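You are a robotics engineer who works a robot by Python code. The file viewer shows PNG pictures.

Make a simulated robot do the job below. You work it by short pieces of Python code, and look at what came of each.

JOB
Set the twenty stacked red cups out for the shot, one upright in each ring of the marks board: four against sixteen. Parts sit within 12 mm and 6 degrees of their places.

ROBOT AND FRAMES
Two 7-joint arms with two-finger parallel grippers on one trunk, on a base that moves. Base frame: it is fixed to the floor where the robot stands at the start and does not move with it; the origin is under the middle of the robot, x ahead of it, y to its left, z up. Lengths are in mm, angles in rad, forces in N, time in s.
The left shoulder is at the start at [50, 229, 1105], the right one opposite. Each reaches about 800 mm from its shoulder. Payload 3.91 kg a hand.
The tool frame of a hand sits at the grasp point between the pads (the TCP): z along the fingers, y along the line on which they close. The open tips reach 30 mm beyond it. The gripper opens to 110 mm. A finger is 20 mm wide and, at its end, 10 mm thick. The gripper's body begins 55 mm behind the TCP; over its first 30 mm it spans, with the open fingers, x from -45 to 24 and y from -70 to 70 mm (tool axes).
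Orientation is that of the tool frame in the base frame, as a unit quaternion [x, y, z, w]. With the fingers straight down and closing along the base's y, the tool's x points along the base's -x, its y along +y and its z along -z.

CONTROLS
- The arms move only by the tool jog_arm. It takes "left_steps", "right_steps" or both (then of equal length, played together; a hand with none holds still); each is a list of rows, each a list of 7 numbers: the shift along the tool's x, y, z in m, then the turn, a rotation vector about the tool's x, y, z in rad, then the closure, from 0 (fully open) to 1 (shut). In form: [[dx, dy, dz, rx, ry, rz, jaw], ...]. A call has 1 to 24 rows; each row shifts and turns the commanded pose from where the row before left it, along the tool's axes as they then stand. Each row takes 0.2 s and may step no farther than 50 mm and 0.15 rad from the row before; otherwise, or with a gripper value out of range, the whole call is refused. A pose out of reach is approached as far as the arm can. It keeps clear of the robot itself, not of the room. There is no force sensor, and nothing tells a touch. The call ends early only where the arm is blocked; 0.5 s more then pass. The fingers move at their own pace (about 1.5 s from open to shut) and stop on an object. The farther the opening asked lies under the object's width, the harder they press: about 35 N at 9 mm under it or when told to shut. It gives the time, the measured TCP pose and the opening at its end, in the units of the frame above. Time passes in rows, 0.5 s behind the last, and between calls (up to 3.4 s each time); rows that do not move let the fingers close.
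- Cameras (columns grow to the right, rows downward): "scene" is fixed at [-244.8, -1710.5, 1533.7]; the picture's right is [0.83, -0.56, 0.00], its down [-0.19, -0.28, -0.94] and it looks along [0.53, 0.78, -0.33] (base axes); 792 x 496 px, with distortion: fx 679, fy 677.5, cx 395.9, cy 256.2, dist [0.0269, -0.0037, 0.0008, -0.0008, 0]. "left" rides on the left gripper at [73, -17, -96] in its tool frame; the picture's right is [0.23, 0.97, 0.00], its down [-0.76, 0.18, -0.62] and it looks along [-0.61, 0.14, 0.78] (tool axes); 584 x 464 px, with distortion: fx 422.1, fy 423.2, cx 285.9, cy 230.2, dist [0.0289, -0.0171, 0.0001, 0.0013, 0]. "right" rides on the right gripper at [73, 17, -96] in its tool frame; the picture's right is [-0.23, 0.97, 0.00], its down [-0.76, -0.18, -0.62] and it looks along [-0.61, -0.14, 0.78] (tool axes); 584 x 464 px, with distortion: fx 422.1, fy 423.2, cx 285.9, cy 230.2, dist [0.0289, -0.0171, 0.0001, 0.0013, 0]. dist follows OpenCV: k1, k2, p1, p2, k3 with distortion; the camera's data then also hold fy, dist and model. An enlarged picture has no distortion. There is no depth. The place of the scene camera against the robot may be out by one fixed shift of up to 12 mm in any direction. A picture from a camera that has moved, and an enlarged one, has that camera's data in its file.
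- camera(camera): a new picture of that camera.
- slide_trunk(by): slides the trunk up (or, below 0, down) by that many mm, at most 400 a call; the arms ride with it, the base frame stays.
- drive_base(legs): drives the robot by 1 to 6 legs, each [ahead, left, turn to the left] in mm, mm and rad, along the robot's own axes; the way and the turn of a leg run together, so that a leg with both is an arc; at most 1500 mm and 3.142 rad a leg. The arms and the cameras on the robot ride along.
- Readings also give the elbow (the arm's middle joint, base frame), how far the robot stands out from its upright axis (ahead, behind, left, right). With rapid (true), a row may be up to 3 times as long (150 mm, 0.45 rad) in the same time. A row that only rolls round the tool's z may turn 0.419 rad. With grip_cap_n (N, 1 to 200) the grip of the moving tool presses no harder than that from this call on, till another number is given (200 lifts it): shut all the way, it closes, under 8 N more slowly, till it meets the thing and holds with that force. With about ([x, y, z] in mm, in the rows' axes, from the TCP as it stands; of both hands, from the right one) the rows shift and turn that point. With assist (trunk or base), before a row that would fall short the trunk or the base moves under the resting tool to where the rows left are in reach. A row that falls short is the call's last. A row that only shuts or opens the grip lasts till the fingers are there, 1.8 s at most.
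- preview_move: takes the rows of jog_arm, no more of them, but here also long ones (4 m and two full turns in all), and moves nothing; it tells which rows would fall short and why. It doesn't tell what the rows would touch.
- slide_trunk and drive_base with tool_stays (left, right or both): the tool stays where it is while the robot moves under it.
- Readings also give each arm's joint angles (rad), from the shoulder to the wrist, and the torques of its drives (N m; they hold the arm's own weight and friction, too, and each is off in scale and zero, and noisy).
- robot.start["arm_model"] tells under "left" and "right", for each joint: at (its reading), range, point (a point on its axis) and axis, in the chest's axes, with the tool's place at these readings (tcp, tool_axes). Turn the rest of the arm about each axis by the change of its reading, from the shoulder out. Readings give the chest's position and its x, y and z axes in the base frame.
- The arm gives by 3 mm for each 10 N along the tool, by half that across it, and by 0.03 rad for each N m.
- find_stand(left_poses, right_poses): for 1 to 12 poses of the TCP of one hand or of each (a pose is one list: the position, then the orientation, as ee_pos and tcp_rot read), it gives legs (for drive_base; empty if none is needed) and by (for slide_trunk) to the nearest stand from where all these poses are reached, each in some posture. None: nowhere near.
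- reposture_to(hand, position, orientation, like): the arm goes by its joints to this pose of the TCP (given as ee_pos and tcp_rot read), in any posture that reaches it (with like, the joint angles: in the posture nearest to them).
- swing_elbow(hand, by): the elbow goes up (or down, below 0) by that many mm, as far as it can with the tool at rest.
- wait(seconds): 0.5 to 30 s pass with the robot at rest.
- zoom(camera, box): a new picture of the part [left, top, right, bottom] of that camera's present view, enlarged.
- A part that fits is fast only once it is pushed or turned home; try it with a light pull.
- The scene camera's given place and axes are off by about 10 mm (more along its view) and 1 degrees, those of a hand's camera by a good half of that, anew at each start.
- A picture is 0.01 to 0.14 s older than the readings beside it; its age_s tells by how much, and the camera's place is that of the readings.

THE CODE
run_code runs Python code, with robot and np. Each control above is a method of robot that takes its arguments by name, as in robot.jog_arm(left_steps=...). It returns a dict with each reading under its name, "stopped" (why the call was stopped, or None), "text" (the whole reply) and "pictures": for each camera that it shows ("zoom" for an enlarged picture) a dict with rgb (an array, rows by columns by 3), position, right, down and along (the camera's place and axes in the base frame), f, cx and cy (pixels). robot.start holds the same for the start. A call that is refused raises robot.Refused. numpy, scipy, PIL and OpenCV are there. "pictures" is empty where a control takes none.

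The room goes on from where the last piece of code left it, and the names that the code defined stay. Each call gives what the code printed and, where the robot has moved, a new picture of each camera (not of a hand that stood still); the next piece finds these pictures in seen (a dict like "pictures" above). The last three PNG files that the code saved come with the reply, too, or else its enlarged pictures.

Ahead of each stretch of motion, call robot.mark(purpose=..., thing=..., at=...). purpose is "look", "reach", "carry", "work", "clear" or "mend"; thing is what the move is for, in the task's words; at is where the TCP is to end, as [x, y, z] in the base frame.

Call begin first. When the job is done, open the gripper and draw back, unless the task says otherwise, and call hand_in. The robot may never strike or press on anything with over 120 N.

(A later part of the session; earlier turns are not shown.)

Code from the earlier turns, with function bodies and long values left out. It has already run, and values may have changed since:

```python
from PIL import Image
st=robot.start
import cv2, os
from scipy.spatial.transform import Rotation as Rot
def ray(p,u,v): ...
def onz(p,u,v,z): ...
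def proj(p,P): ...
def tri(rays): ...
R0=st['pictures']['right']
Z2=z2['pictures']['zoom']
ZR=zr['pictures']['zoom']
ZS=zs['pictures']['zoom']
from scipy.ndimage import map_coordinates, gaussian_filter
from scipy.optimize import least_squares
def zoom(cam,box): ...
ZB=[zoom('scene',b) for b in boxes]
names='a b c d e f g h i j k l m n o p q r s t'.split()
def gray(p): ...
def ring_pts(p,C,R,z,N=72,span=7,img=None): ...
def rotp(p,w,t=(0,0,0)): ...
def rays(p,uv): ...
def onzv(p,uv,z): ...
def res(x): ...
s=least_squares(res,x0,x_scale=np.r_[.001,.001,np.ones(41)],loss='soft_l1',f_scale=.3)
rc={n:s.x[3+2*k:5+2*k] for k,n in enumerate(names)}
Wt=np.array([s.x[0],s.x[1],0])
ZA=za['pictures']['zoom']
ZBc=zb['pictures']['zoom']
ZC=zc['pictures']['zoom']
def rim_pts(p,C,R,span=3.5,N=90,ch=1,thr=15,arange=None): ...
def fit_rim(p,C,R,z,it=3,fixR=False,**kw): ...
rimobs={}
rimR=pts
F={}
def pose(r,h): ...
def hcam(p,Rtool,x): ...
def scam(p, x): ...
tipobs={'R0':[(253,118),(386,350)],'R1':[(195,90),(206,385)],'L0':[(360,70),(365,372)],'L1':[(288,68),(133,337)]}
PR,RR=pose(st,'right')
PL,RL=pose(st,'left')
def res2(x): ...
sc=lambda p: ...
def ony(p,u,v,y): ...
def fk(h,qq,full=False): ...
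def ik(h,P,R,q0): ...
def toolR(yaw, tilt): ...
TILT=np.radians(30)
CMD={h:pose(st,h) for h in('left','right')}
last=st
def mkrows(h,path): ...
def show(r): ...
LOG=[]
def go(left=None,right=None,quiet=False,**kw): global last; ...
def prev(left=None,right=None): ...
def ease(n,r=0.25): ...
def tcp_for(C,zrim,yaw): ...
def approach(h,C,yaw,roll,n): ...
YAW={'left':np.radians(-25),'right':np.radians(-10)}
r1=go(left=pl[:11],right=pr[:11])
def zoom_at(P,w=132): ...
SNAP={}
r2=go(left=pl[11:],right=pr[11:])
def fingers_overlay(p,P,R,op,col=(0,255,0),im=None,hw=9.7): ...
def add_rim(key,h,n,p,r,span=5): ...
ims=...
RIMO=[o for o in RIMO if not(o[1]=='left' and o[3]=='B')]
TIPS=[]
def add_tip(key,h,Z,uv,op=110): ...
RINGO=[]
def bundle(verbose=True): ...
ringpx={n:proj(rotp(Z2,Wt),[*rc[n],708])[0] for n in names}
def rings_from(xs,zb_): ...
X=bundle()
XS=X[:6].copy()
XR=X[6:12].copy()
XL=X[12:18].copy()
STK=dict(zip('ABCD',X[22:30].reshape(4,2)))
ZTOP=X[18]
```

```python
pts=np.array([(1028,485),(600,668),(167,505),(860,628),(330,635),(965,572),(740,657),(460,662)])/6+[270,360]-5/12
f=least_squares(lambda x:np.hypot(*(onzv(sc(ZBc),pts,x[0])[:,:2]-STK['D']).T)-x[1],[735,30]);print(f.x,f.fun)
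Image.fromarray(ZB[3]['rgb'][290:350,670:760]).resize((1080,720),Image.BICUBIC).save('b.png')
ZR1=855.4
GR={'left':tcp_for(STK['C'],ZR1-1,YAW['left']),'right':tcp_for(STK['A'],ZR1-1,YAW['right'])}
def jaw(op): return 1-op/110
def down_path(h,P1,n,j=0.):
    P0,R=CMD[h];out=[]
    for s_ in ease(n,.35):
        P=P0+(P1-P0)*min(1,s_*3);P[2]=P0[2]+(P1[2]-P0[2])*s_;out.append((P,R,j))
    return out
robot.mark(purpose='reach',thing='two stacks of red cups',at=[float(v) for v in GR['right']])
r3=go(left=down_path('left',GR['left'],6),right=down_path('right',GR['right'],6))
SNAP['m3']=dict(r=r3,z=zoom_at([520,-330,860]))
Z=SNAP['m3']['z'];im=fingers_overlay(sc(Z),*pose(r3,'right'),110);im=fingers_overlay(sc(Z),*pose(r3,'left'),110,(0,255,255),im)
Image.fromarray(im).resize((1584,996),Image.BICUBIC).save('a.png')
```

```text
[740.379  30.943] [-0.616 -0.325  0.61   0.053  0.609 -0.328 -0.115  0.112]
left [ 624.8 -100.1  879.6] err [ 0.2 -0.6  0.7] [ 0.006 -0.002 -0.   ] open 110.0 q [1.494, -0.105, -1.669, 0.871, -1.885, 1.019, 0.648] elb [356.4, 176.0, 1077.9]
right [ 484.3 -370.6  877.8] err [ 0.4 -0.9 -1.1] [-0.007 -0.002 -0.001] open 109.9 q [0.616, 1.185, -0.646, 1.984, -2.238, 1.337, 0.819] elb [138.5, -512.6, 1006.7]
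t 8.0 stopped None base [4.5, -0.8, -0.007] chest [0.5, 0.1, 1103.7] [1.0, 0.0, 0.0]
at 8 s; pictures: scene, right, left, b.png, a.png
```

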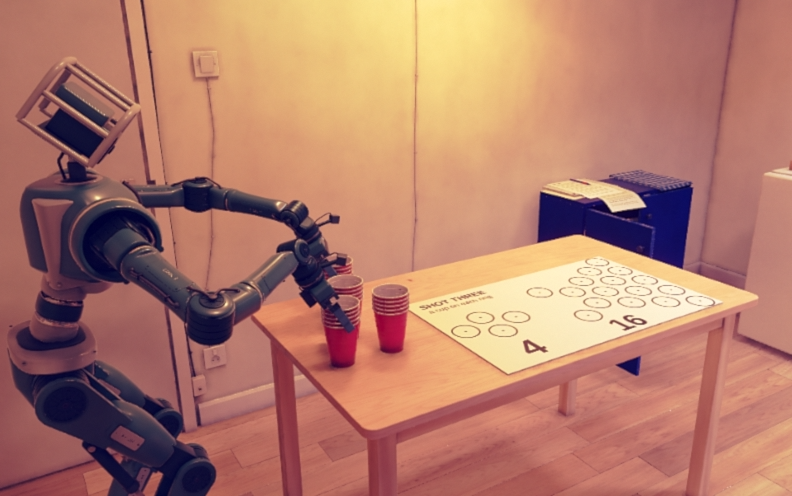

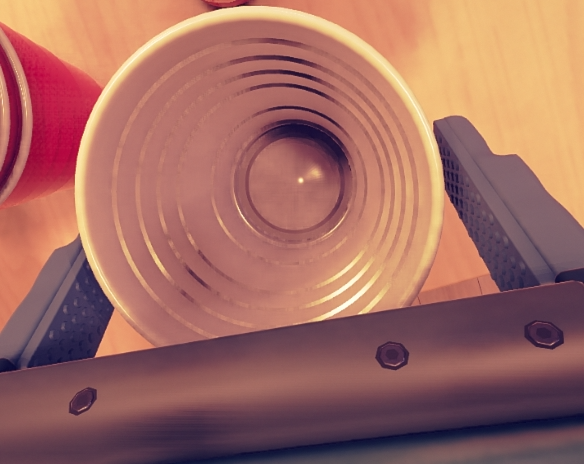

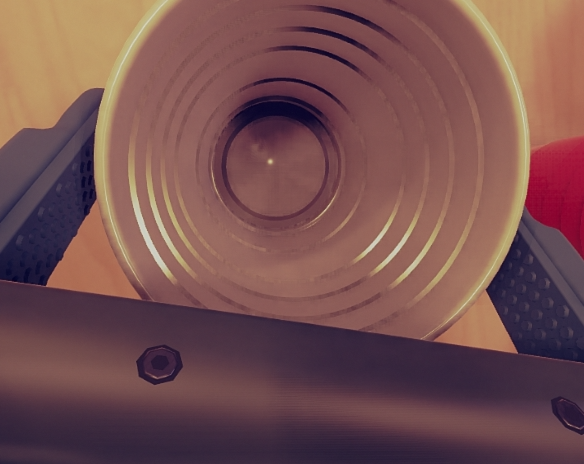

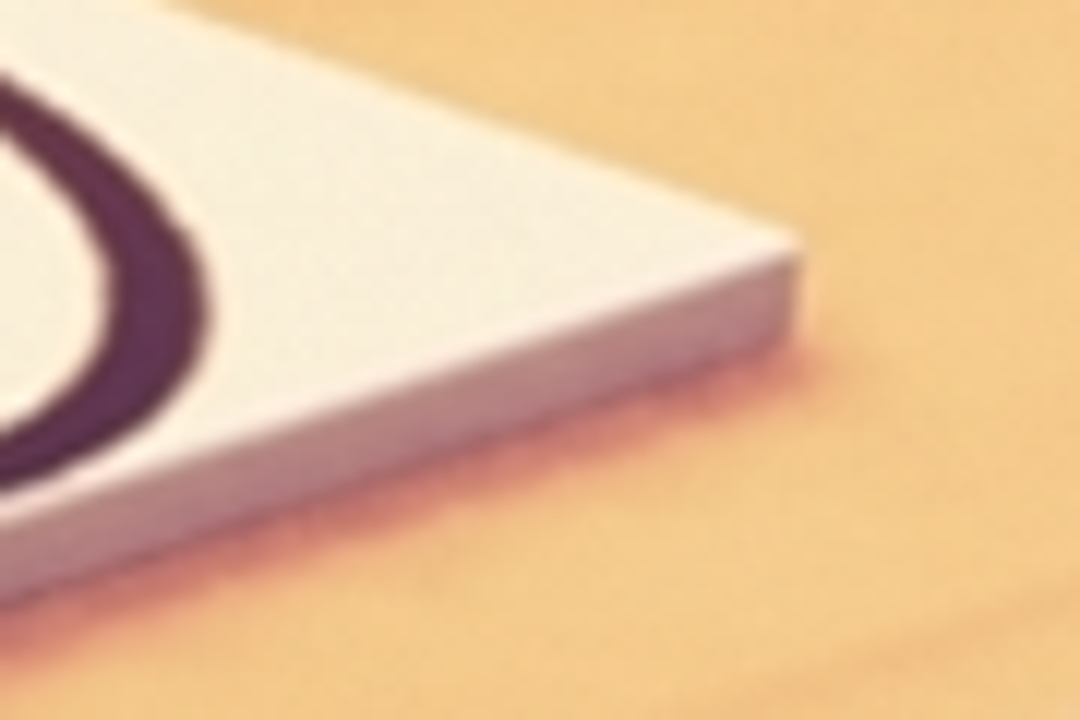

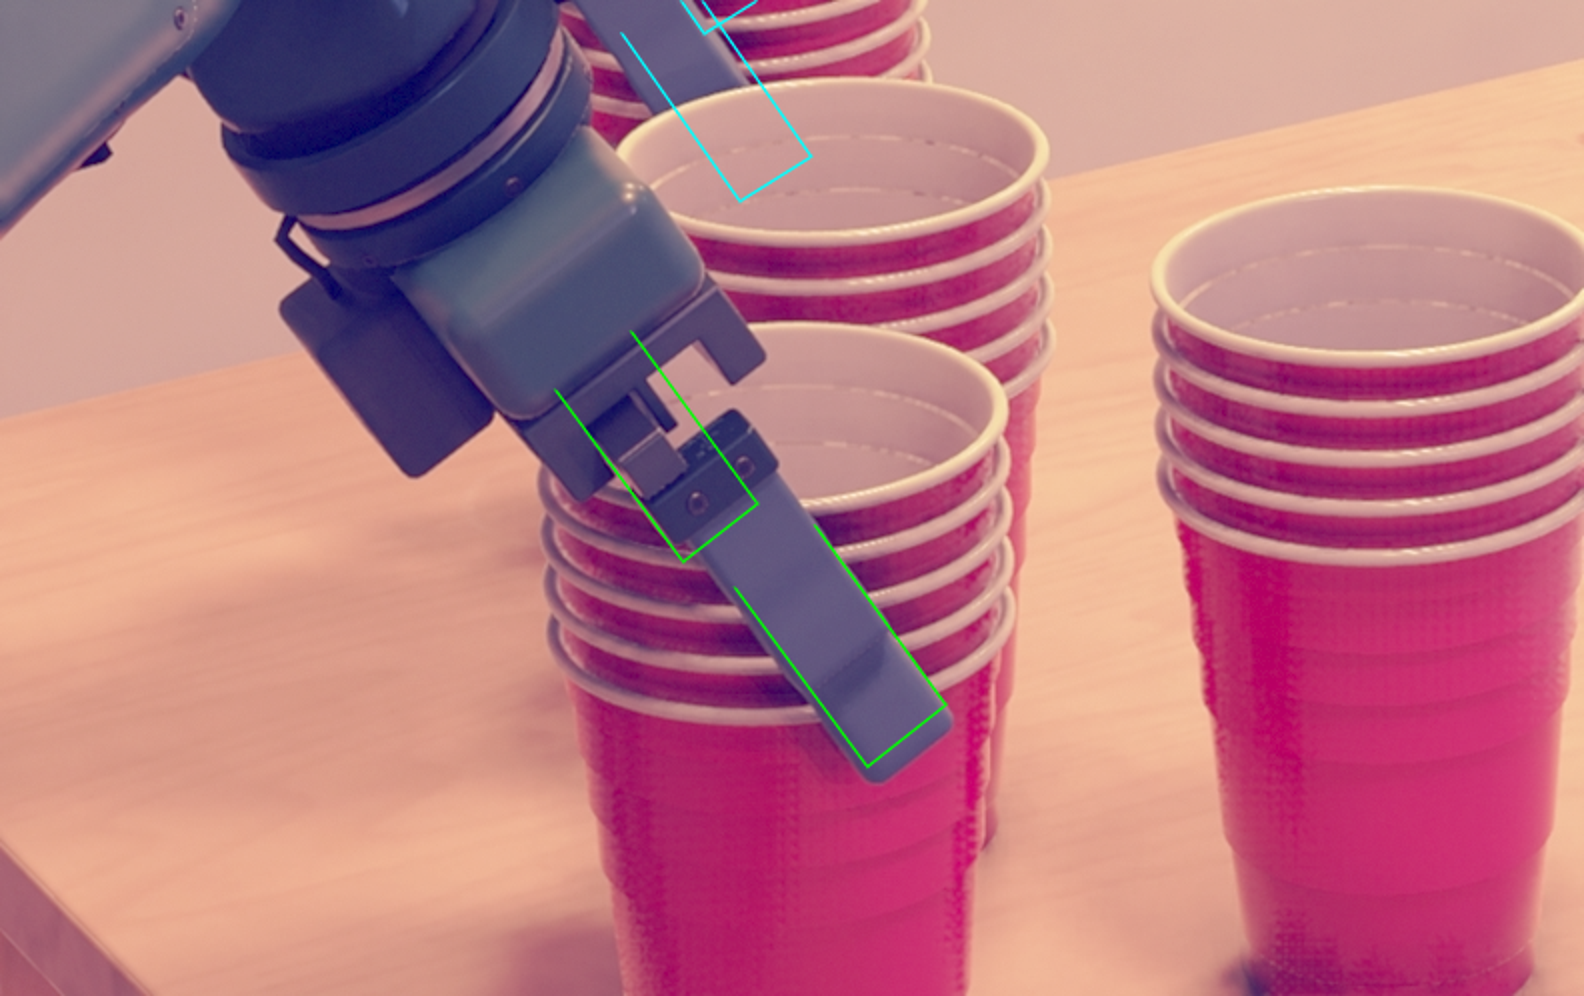

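```python
JG=jaw(84)
def hold(h,j,n=1): return [(CMD[h][0].copy(),CMD[h][1],j)]*n
def line(h,P1,n,j,R1=None,r=.35):
    P0,R0_=CMD[h];w=np.zeros(3) if R1 is None else Rot.from_matrix(R1@R0_.T).as_rotvec()
    return [(P0+(np.array(P1)-P0)*s_,Rot.from_rotvec(w*s_).as_matrix()@R0_,j) for s_ in ease(n,r)]
r4=go(left=hold('left',JG),right=hold('right',JG),grip_cap_n=12)
robot.mark(purpose='carry',thing='two stacks of red cups',at=[1590.,-250.,884.])
up=np.array([0,0,1.])
r5=go(left=line('left',CMD['left'][0]+25*up,3,JG),right=line('right',CMD['right'][0]+25*up,3,JG))
Z=zoom('scene',[270,240,450,375]);Image.fromarray(Z['rgb']).resize((1584,996),Image.BICUBIC).save('a.png')
```

```text
left [623.1 -99.9 880.2] err [-1.5 -0.4  1.3] [0.    0.001 0.   ] open 93.4 q [1.494, -0.103, -1.663, 0.873, -1.881, 1.019, 0.644] elb [356.4, 176.0, 1077.9]
right [ 484.3 -370.6  877.9] err [ 0.4 -0.9 -1. ] [-0.007 -0.002 -0.001] open 93.2 q [0.616, 1.185, -0.644, 1.984, -2.238, 1.339, 0.82] elb [138.5, -512.6, 1006.7]
t 9.7 stopped None base [4.5, -0.8, -0.007] chest [0.5, 0.1, 1103.7] [1.0, 0.0, 0.0]
left [621.9 -99.1 902.5] err [-2.7  0.4 -1.4] [-0.     0.002  0.002] open 92.5 q [1.534, -0.094, -1.642, 0.897, -1.861, 1.059, 0.644] elb [357.0, 177.9, 1090.7]
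right [ 482.7 -369.6  903.9] err [-1.2  0.1  0. ] [-0.007 -0.002 -0.001] open 92.4 q [0.667, 1.189, -0.621, 1.998, -2.192, 1.4, 0.805] elb [139.1, -511.0, 1017.2]
t 10.6 stopped None base [4.5, -0.8, -0.007] chest [0.5, -0.0, 1103.7] [1.0, 0.0, 0.0]
at 11 s; pictures: scene, right, left, a.png
```

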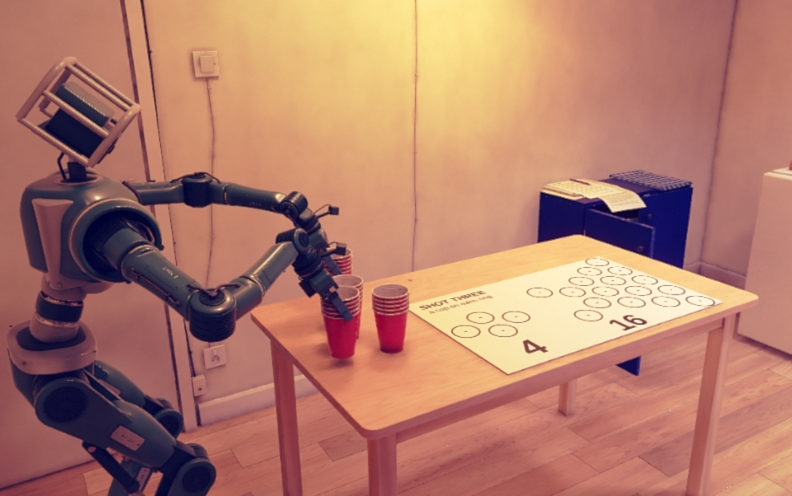

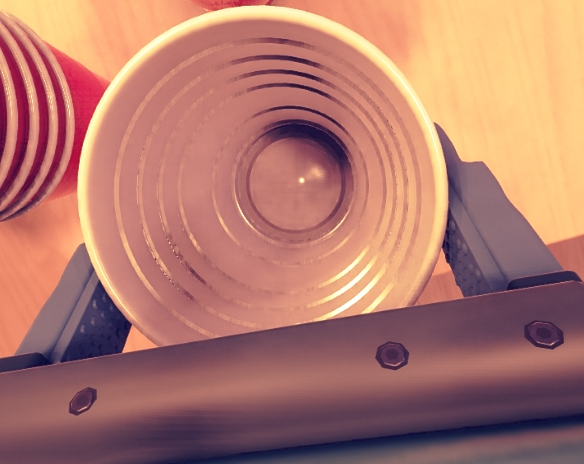

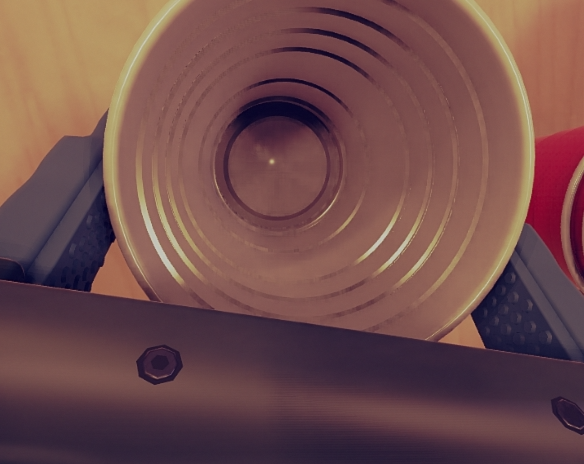

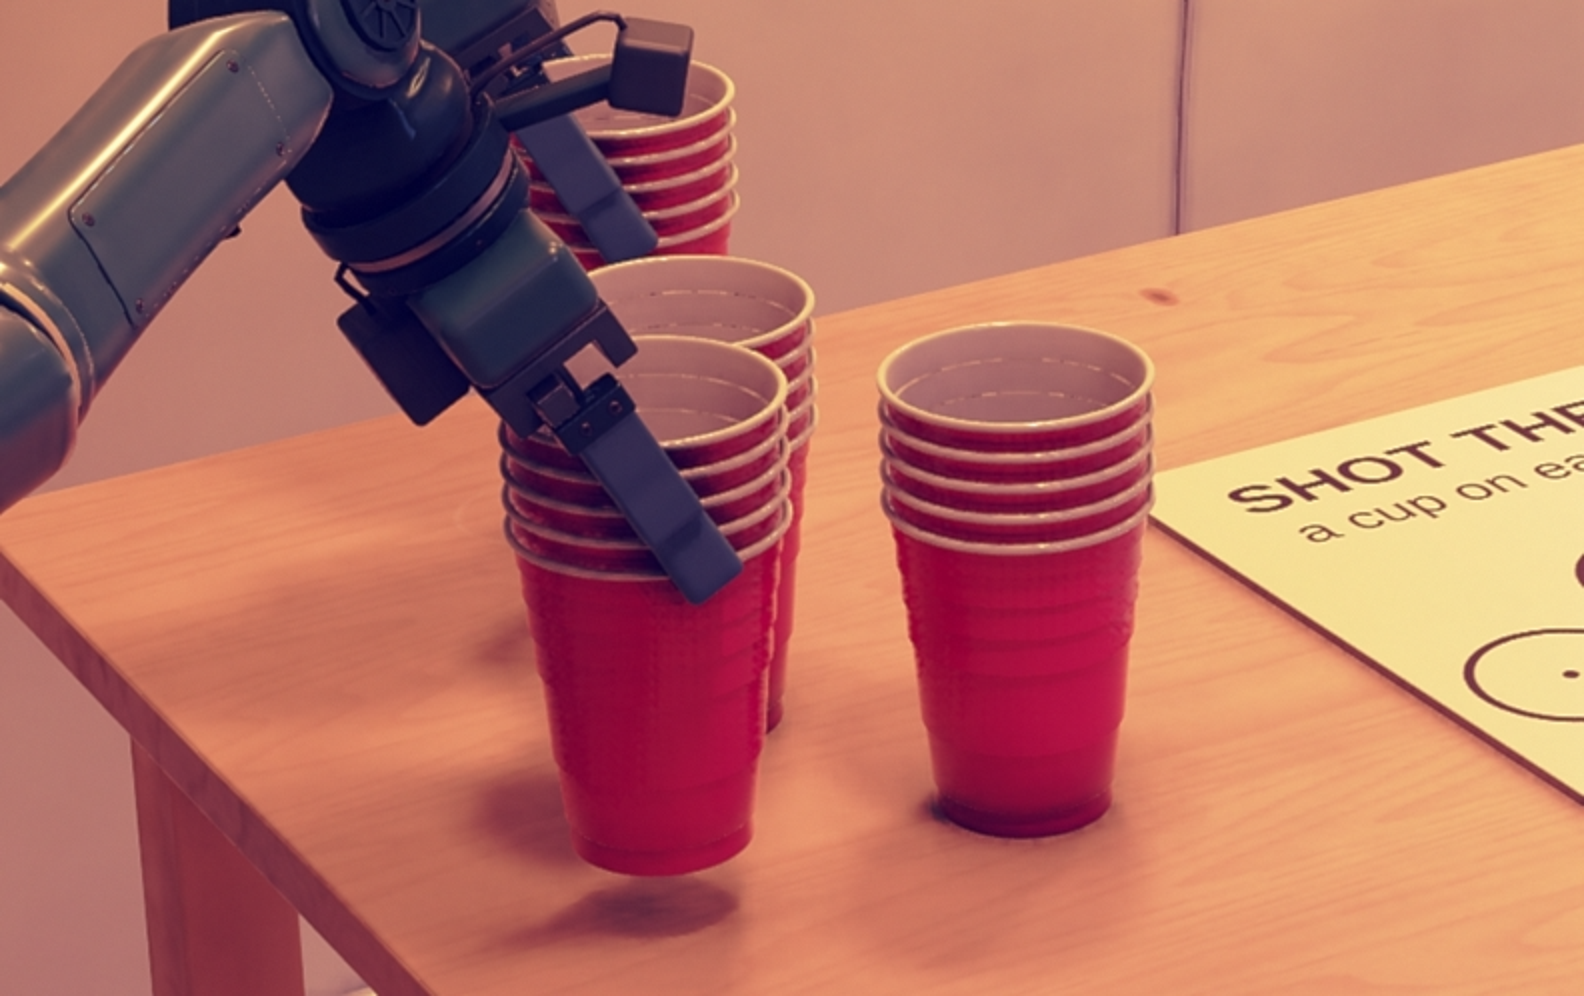

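```python
ZTAB=739.5;ZBD=743.5
RG=rings_from(XS,ZBD)
e1=[onz(sc(ZS),*uv,ZTAB)[:2] for uv in [(215,379),(400,311),(600,241),(730,197)]]
print('edge',np.array(e1).round())
uvec=RG['l']-RG['f']+RG['l']-RG['k'];vvec=RG['i']-RG['t'];vvec/=np.linalg.norm(vvec);uvec=np.array([vvec[1],-vvec[0]])
HEAD=np.arctan2(vvec[1],vvec[0]);print(np.degrees(HEAD), np.linalg.norm(RG['i']-RG['t'])/4, RG['R'])
O=onz(sc(ZS),195,381,ZTAB)[:2]
tf=lambda P:np.array([(np.array(P[:2])-O)@uvec,(np.array(P[:2])-O)@vvec])
ft=lambda u,v:O+u*uvec+v*vvec
print('edge uv',[tf(e).round() for e in e1],'far corner',tf(onz(sc(ZS),745,193,ZTAB)).round())
print('legs',tf(onz(sc(ZS),657,480,0)).round(),tf(onz(hcam(R0,RR,XR),215,35,0)).round(),onz(hcam(R0,RR,XR),215,35,0).round())
for n in names: print(n,RG[n].round(1),tf(RG[n]).round())
for n in 'BD': print(n,tf(STK[n]).round())
def poses_for(ns,yaw):
    return [[*map(float,tcp_for(RG[n],z,yaw)),*map(float,Rot.from_matrix(toolR(yaw,TILT)).as_quat())] for n in ns for z in(859,1005)]
print(robot.find_stand(left_poses=poses_for('gek',HEAD),right_poses=poses_for('iq',HEAD))['text'])
```

```text
edge [[ 415. -671.]
 [ 767. -684.]
 [1250. -712.]
 [1641. -740.]]
86.47203211576219 99.6821890994745 37.12091517852963
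edge uv [array([ 27., -11.]), array([380.,  -3.]), array([864.,  -1.]), array([1255.,   -5.])] far corner [1300.   -9.]
legs [1239.   48.] [47. 65.] [ 439. -596.    0.]
a [ 844.5 -421.3] [441. 264.]
b [ 927.8 -476.6] [528. 214.]
c [ 934. -377.] [528. 314.]
d [1017.4 -432.3] [614. 264.]
e [1199.5 -343.8] [791. 364.]
f [1282.4 -399. ] [877. 313.]
g [1371.9 -354.7] [963. 363.]
h [1461.  -310.4] [1049.  413.]
i [1550.6 -266. ] [1136.  463.]
j [1187. -543.] [790. 164.]
k [1276.1 -498.6] [877. 214.]
l [1365.7 -454.3] [963. 263.]
m [1454.9 -409.8] [1049.  313.]
n [1544.4 -365.5] [1136.  363.]
o [1359.5 -553.7] [963. 164.]
p [1448.7 -509.4] [1049.  214.]
q [1538.3 -464.9] [1136.  263.]
r [1442.6 -608.9] [1049.  114.]
s [1532.  -564.6] [1136.  164.]
t [1526. -664.] [1136.   64.]
B [161. 412.]
D [228. 293.]
legs: [[1200.0, -900.0, 0.0], [0.0, 0.0, 1.571]]
by: 0.0
at 11 s; pictures: scene
```

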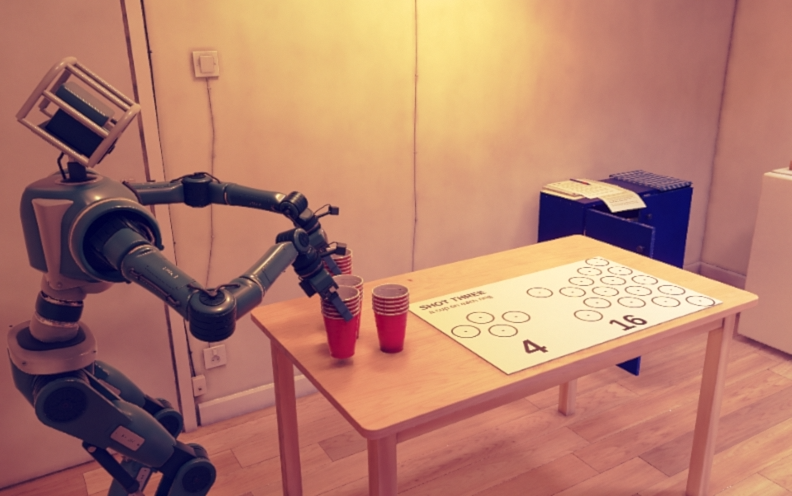

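```python
def R2(a): return np.array([[np.cos(a),-np.sin(a)],[np.sin(a),np.cos(a)]])
def Vm(t): return np.eye(2) if abs(t)<1e-6 else np.array([[np.sin(t)/t,-(1-np.cos(t))/t],[(1-np.cos(t))/t,np.sin(t)/t]])
def leg(p0,a0,p1,a1):
    d=np.linalg.solve(Vm(a1-a0),R2(a0).T@(np.array(p1)-p0));return [float(d[0]),float(d[1]),float(a1-a0)]
def sim(p,a,legs):
    out=[];p=np.array(p,float)
    for l in legs:
        for s_ in np.linspace(0,1,41): out.append((p+R2(a)@Vm(l[2]*s_)@np.array(l[:2])*s_,a+l[2]*s_))
        p,a=out[-1]
    return out
ST1=ft(900,-240);print(ST1)
mid=np.array([130.,-980.]);am=np.radians(45)
legs=[leg(np.zeros(2),0,mid,am),leg(mid,am,ST1,HEAD)];print(legs)
path=sim([0,0],0,legs)
def dtable(p):
    u,v=tf(p);return np.hypot(max(-u,u-1300,0),max(-v,v-730,0))
print('min to top',min(dtable(p) for p,a in path[:60]),'leg1',min(np.linalg.norm(p-ft(50,60)) for p,a in path),'leg2',min(np.linalg.norm(p-ft(1240,55)) for p,a in path))
CAR={'left':np.array([575.,-45,1075]),'right':np.array([484.,-370,965])}
print('right stack to D,B',[min(np.linalg.norm(p+R2(a)@(CAR['right'][:2]+[10,0])-STK[n]) for p,a in path) for n in 'DB'])
print([(tf(p).round(),round(np.degrees(a))) for p,a in path[::8]])
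def arc_path(h,P1,R1,n,j,zfirst=True):
    P0,R0_=CMD[h];w=Rot.from_matrix(R1@R0_.T).as_rotvec();out=[]
    for s_ in ease(n,.35):
        P=P0+(P1-P0)*s_**1.6;P[2]=P0[2]+(P1[2]-P0[2])*s_
        out.append((P,Rot.from_rotvec(w*s_).as_matrix()@R0_,j))
    return out
pl=arc_path('left',CAR['left'],toolR(0,TILT),8,JG);pr=arc_path('right',CAR['right'],toolR(0,TILT),8,JG)
print(prev(left=pl,right=pr))
```

```text
[1271.638 -952.888]
[[-261.5973716988419, -980.1491406099835, 0.7853981633974483], [504.8109483093512, -1052.4720025224353, 0.7238235079128803]]
min to top 372.5280486976748 leg1 442.05954392391794 leg2 450.138867462031
right stack to D,B [np.float64(138.55913554083128), np.float64(139.22979690196888)]
[(array([-428.,  633.]), 0), (array([-452.,  432.]), 9), (array([-445.,  229.]), 18), (array([-406.,   30.]), 27), (array([-336., -160.]), 36), (array([-238., -337.]), 45), (array([ -38., -381.]), 52), (array([ 194., -399.]), 61), (array([ 427., -383.]), 69), (array([ 655., -334.]), 77), (array([ 874., -252.]), 85)]
every row is in reach
at 11 s; pictures: scene
```

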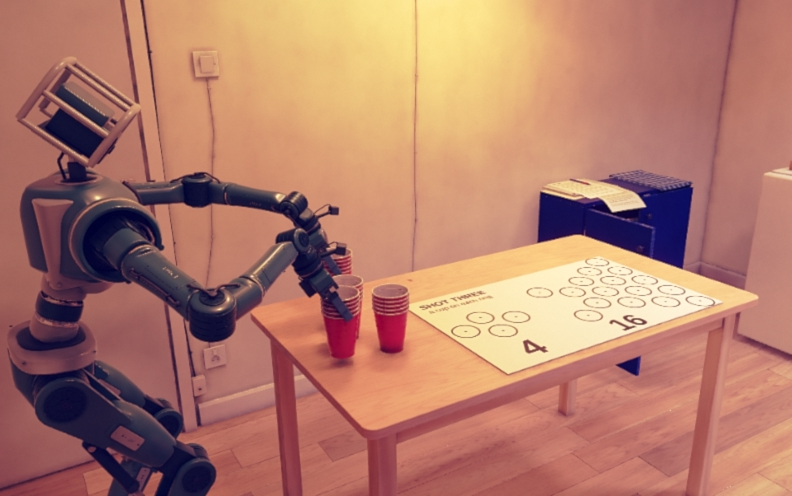

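```python
r6=go(left=pl,right=pr)
def chest(r):
    A=np.array(r['chest axes'],float);return np.array(r['chest position'],float),np.arctan2(A[0,1]-A[1,0],A[0,0]+A[1,1])
def Rz(a): return Rot.from_rotvec([0,0,a]).as_matrix()
def drive(legs):
    global last
    c0,a0=chest(last);r=robot.drive_base(legs=legs);c1,a1=chest(r)
    for h in CMD:
        P,R=CMD[h];d=P-c0;P2=Rz(a1-a0)@d+c1;P2[2]=P[2];CMD[h]=(P2,Rz(a1-a0)@R)
    last=r;LOG.append(r);show(r);print('uv',tf(c1).round(),'head',np.degrees(a1).round(2),r['stands out']);return r
r7=drive([legs[0]]);print(r7['text'][-300:])
```

```text
left [ 572.3  -44.2 1075.3] err [-2.7  0.8  0.3] [-0.003 -0.    -0.003] open 92.5 q [1.881, 0.045, -1.573, 1.206, -1.765, 1.48, 1.166] elb [344.4, 222.3, 1197.4]
right [ 484.7 -370.5  965. ] err [ 0.7 -0.5  0. ] [-0.003 -0.    -0.003] open 92.4 q [0.787, 1.216, -0.555, 1.981, -1.998, 1.471, 0.576] elb [142.2, -516.5, 1031.9]
t 12.7 stopped None base [4.5, -0.8, -0.007] chest [-1.1, 0.0, 1102.6] [1.0, 0.0, -0.0002]
left [ 572.6 -632.  1075.5] err [-1.7 -1.8  0.5] [ 0.    -0.001 -0.003] open 92.5 q [1.883, 0.047, -1.573, 1.206, -1.763, 1.48, 1.164] elb [224.1, -598.3, 1196.9]
right [ 733.5 -930.   964. ] err [ 0.1 -2.1 -1. ] [-0.002 -0.002 -0.003] open 92.4 q [0.785, 1.216, -0.555, 1.981, -1.998, 1.471, 0.578] elb [590.8, -1270.1, 1034.8]
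t 38.9 stopped None base [129.1, -993.4, 0.763] chest [127.1, -996.1, 1104.0] [0.7223, 0.6916, 0.0001]
uv [-240. -354.] head 43.76 [603.0, 295.0, 295.0, 588.0]
90.8, -1270.1, 1034.8]
trunk travel left (down, up): [-323.0, 180.0]
robot x, y, heading: [129.1, -993.4, 0.763]
stands out: [603.0, 295.0, 295.0, 588.0]
chest position: [127.1, -996.1, 1104.0]
chest axes: [[0.7223, 0.6916, 0.0001], [-0.6916, 0.7223, 0.0008], [0.0005, -0.0006, 1.0]]
cut short: leg 1
at 39 s; pictures: scene, right, left
```

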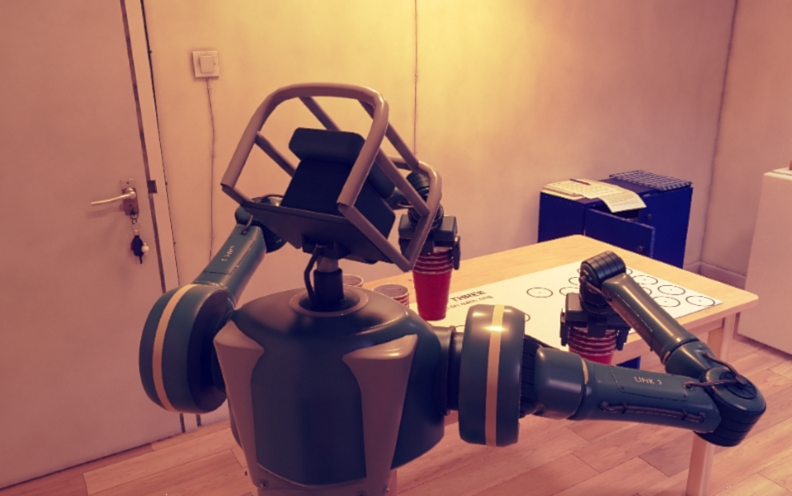

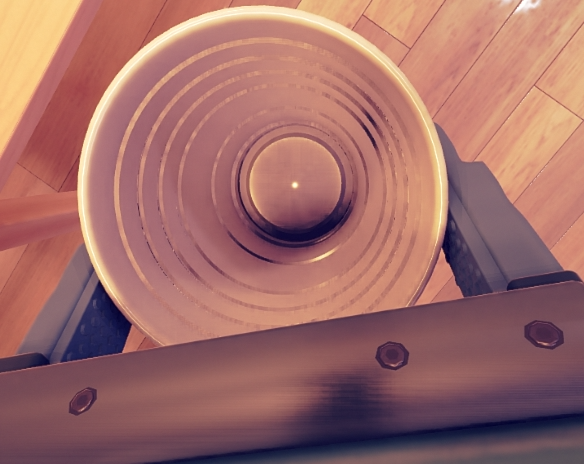

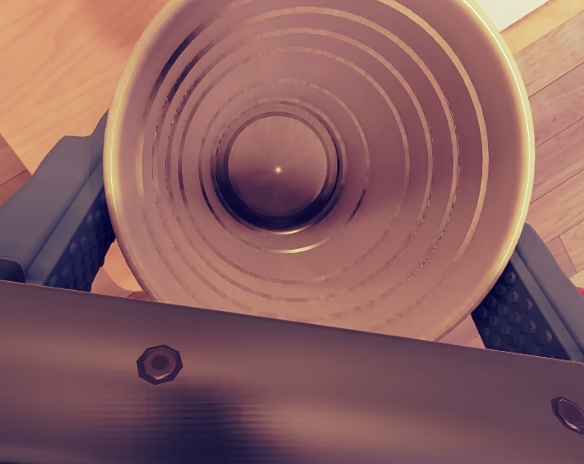

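```python
print(r7['text']);print({k:v for k,v in r7.items() if k not in r6})
Za=zoom('scene',[320,235,480,335]);Zb=zoom('scene',[530,270,690,370])
im=Za['rgb'].copy()
for n in 'BD':
    a=np.linspace(0,2*np.pi,40);uv=proj(sc(Za),np.c_[STK[n][0]+45.5*np.cos(a),STK[n][1]+45.5*np.sin(a),np.full(40,ZTOP)])
    for u in uv: cv2.circle(im,(int(round(u[0])),int(round(u[1]))),1,(0,255,0),-1)
Image.fromarray(np.vstack([im,Zb['rgb']])).save('a.png')
```

```text
clock: 38.9
left_ee_pos: [572.6, -632.0, 1075.5]
left_tcp_rot: [0.897, 0.359, 0.241, -0.096]
left_opening: 92.5
left_joint angles: [1.883, 0.047, -1.573, 1.206, -1.763, 1.48, 1.164]
left_joint torques: [16.5, 2.06, 5.62, -1.23, -0.53, -0.15, -0.05]
left_elbow: [224.1, -598.3, 1196.9]
right_ee_pos: [733.5, -930.0, 964.0]
right_tcp_rot: [0.897, 0.359, 0.241, -0.095]
right_opening: 92.4
right_joint angles: [0.785, 1.216, -0.555, 1.981, -1.998, 1.471, 0.578]
right_joint torques: [8.76, 7.78, 4.47, 1.66, -0.46, -0.41, 0.01]
right_elbow: [590.8, -1270.1, 1034.8]
trunk travel left (down, up): [-323.0, 180.0]
robot x, y, heading: [129.1, -993.4, 0.763]
stands out: [603.0, 295.0, 295.0, 588.0]
chest position: [127.1, -996.1, 1104.0]
chest axes: [[0.7223, 0.6916, 0.0001], [-0.6916, 0.7223, 0.0008], [0.0005, -0.0006, 1.0]]
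cut short: leg 1
{'cut short': 'leg 1'}
at 39 s; pictures: a.png
```

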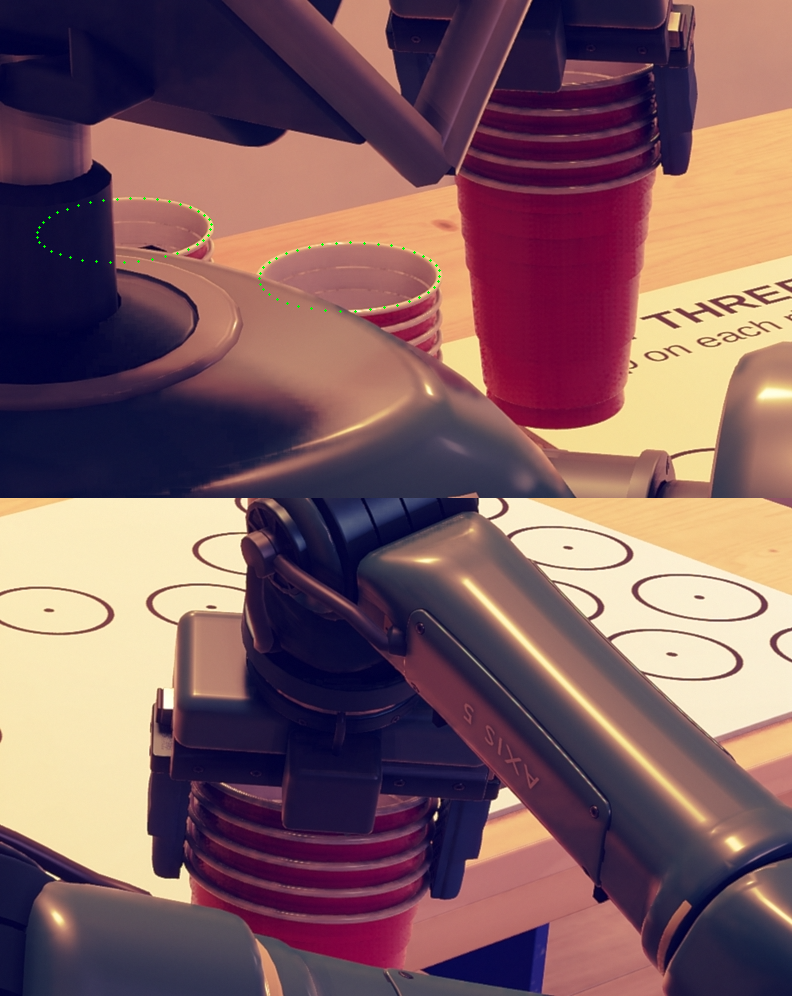

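```python
p=hcam(SNAP['m1']['pics']['right'],pose(r1,'right')[1],XR)
im=cv2.resize((255*(p['rgb']/255.)**0.9).astype(np.uint8),None,fx=2.5,fy=2.5,interpolation=cv2.INTER_CUBIC)
c,a=chest(r7)
def circ(c,R,z,n=60):
    t=np.linspace(0,2*np.pi,n);return np.c_[c[0]+R*np.cos(t),c[1]+R*np.sin(t),np.full(n,z)]
for C,col in((c,(0,255,0)),(ST1,(0,255,255))):
    for u in proj(p,circ(C,295,0))*2.5: cv2.circle(im,(int(u[0]),int(u[1])),2,col,-1)
for q_,a_ in path:
    u=proj(p,[*q_,0])[0]*2.5
    if abs(u).max()<3000: cv2.circle(im,(int(u[0]),int(u[1])),2,(255,255,255),-1)
u=proj(p,[-230,-1690,0])[0]*2.5;cv2.circle(im,(int(u[0]),int(u[1])),8,(255,0,0),2)
Image.fromarray(im).save('a.png')
Zf=zoom('right',[400,0,584,150]);Image.fromarray(Zf['rgb']).save('b.png')
print(onz(hcam(seen['right'],pose(r7,'right')[1],XR),520,3,0))
Zl=zoom('left',[500,200,584,330]);Image.fromarray(Zl['rgb']).save('c.png')
```

```text
[ 1269.914 -1097.012     0.   ]
at 39 s; pictures: a.png, b.png, c.png
```

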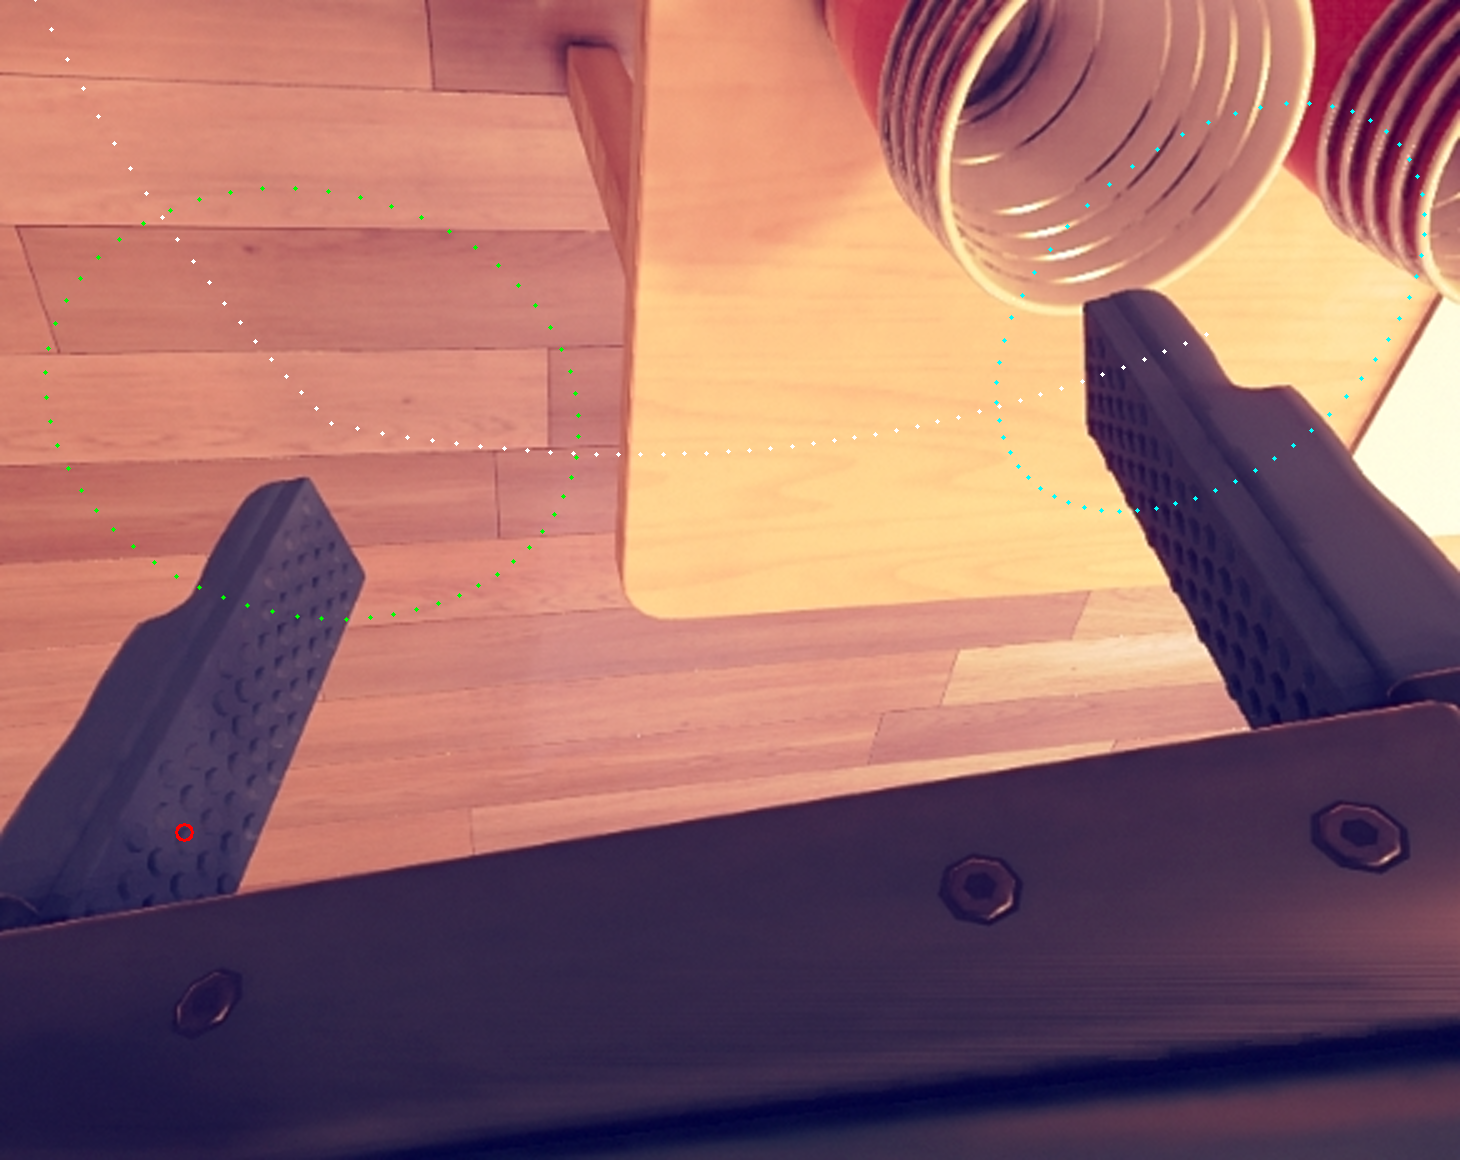

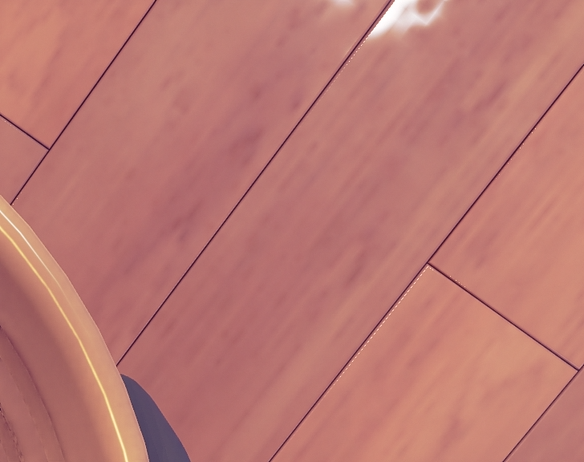

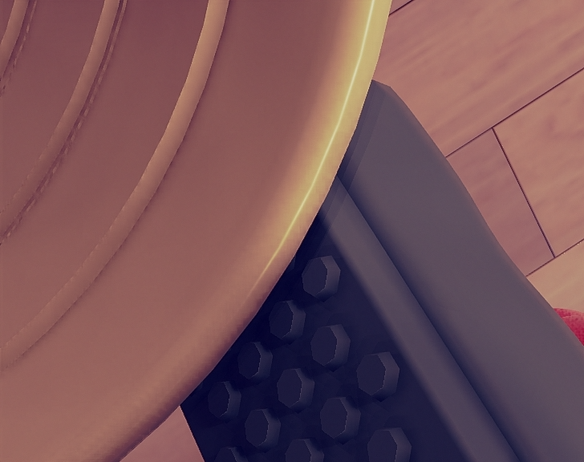

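```python
LEGS=[ft(50,60),ft(1240,55)]
def gap(path):
    g=[]
    for L in LEGS:
        g.append(min(np.linalg.norm(np.maximum(np.abs(R2(a).T@(L-p))-295,0))-28 for p,a in path))
    return np.round(g)
print('first arc',gap(path[:41]))
c,a=chest(last);ST1=ft(845,-225)
for m,am in [((400,-480),HEAD),((450,-450),HEAD),((350,-470),np.radians(75))]:
    lg=[leg(c[:2],a,ft(*m),am),leg(ft(*m),am,ST1,HEAD)];pp=sim(c[:2],a,lg);print(np.round(lg,2).tolist(),gap(pp),min(tf(p)[1] for p,_ in pp))
lg=[leg(c[:2],a,ST1,HEAD)];print(lg,gap(sim(c[:2],a,lg)))
pL=hcam(seen['left'],pose(r7,'left')[1],XL);print(proj(pL,[[741,-923,825],[741,-923,900]]))
```

```text
first arc [  76. 1095.]
[[117.93, -656.93, 0.75], [255.0, -445.0, 0.0]] [167.  72.] -494.0520587328204
[[165.17, -693.41, 0.75], [225.0, -395.0, 0.0]] [151.  72.] -475.98754680536763
[[166.98, -585.25, 0.55], [293.74, -468.82, 0.2]] [130.  72.] -473.35875255710357
[[526.8926777581217, -986.0736273058088, 0.745533089084056]] [38. 72.]
[[578.357 320.943]
 [653.347 355.361]]
at 39 s; pictures: none, as the robot has not moved
```

```python
m=(450,-450);lg=[leg(c[:2],a,ft(*m),HEAD),leg(ft(*m),HEAD,ST1,HEAD)]
robot.mark(purpose='carry',thing='stacks of red cups to the marks board',at=[float(v) for v in tcp_for(RG['g'],859,HEAD)])
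r8=drive(lg);print({k:v for k,v in r8.items() if k not in r6})
```

```text
left [1279.7 -350.8 1076.6] err [-1.2 -3.6  1.6] [-0.    -0.001 -0.004] open 92.5 q [1.883, 0.047, -1.573, 1.204, -1.763, 1.48, 1.164] elb [999.9, -562.7, 1196.0]
right [1600.6 -454.3  964.8] err [-0.4 -0.3 -0.2] [-0.    -0.004 -0.002] open 92.4 q [0.785, 1.216, -0.555, 1.981, -1.998, 1.471, 0.576] elb [1728.7, -801.8, 1031.5]
t 65.2 stopped None base [1208.8, -921.9, 1.52] chest [1207.7, -920.4, 1103.7] [0.049, 0.9988, -0.0001]
uv [ 834. -212.] head 87.19 [603.0, 295.0, 295.0, 588.0]
{}
at 65 s; pictures: scene, right, left
```

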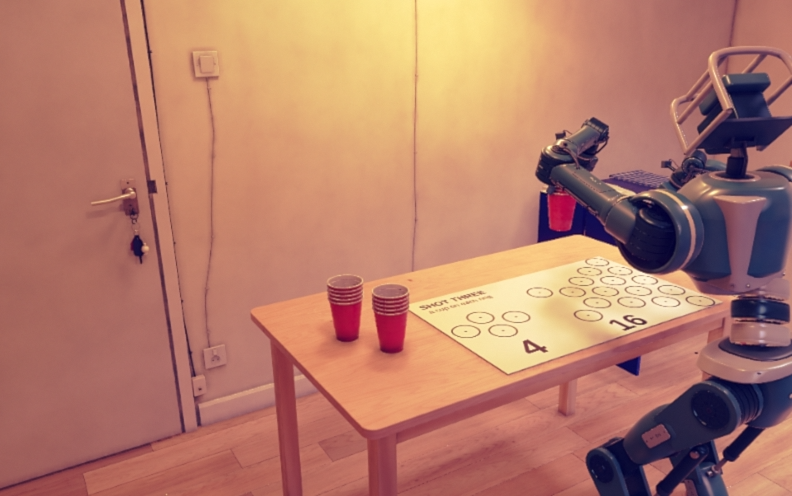

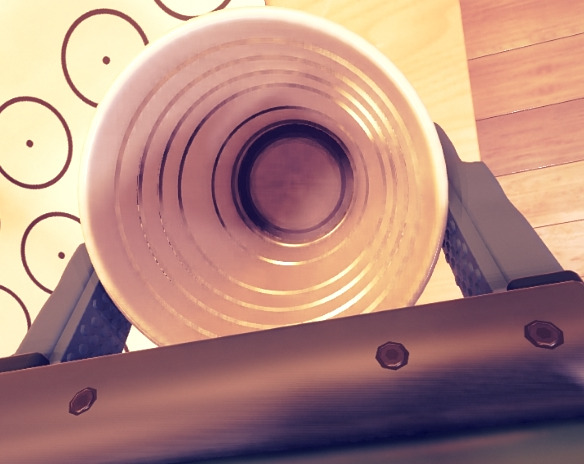

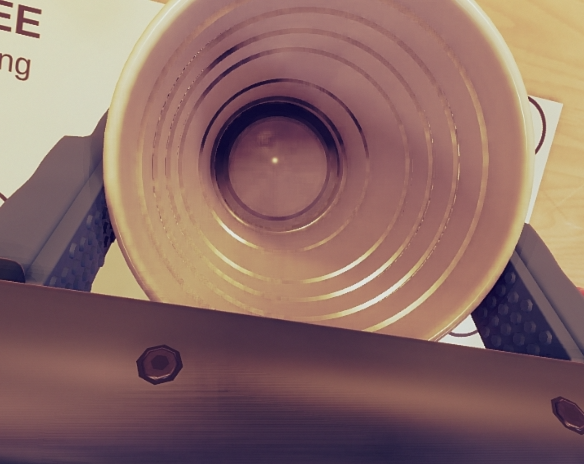

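```python
SNAP['s1']=dict(r=r8,pics=dict(seen))
def add_rings(key,h,ns=names,minpts=14,draw=True):
    S=SNAP[key];p=S['pics'][h];q=hcam(p,pose(S['r'],h)[1],XR if h=='right' else XL);im=p['rgb'].copy()
    g=gaussian_filter(gray(p),0.7)
    for n in ns:
        pts=ring_pts(q,RG[n],RG['R'],ZBD,img=g,span=8,N=120)
        if len(pts)<minpts: continue
        gi=map_coordinates(g,[pts[:,1],pts[:,0]],order=1);pts=pts[gi<0.62*np.percentile(g,90)]
        if len(pts)<minpts: continue
        P=onzv(q,pts,ZBD)[:,:2]
        f=least_squares(lambda x:np.r_[np.hypot(*(P-x).T)-RG['R'],.05*(x-RG[n])],RG[n],loss='cauchy',f_scale=.3)
        ok=np.abs(f.fun[:-2])<.6
        if ok.sum()<minpts or ok.mean()<.6: continue
        pts=pts[ok];print(key,h,n,(f.x-RG[n]).round(1),len(pts));RINGO.append((key,h,p,n,pts))
        for u in pts: cv2.circle(im,(int(round(u[0])),int(round(u[1]))),1,(0,255,0),-1)
    return im
RINGO.clear()
ims=[add_rings('s1',h) for h in('right','left')]
Image.fromarray(np.hstack(ims)).save('a.png')
Zs=zoom_at([1280,-340,1010],w=160)
Image.fromarray(fingers_overlay(sc(Zs),*pose(r8,'left'),92.5)).resize((1584,996),Image.BICUBIC).save('b.png')
```

```text
s1 right g [ 1.3 -0.8] 81
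s1 right h [ 1.4 -0.3] 69
s1 right k [ 1.1 -1.3] 19
s1 right l [ 1.1 -1. ] 66
s1 left i [-1.6  1.6] 35
s1 left q [-3.   2.3] 18
at 65 s; pictures: a.png, b.png
```

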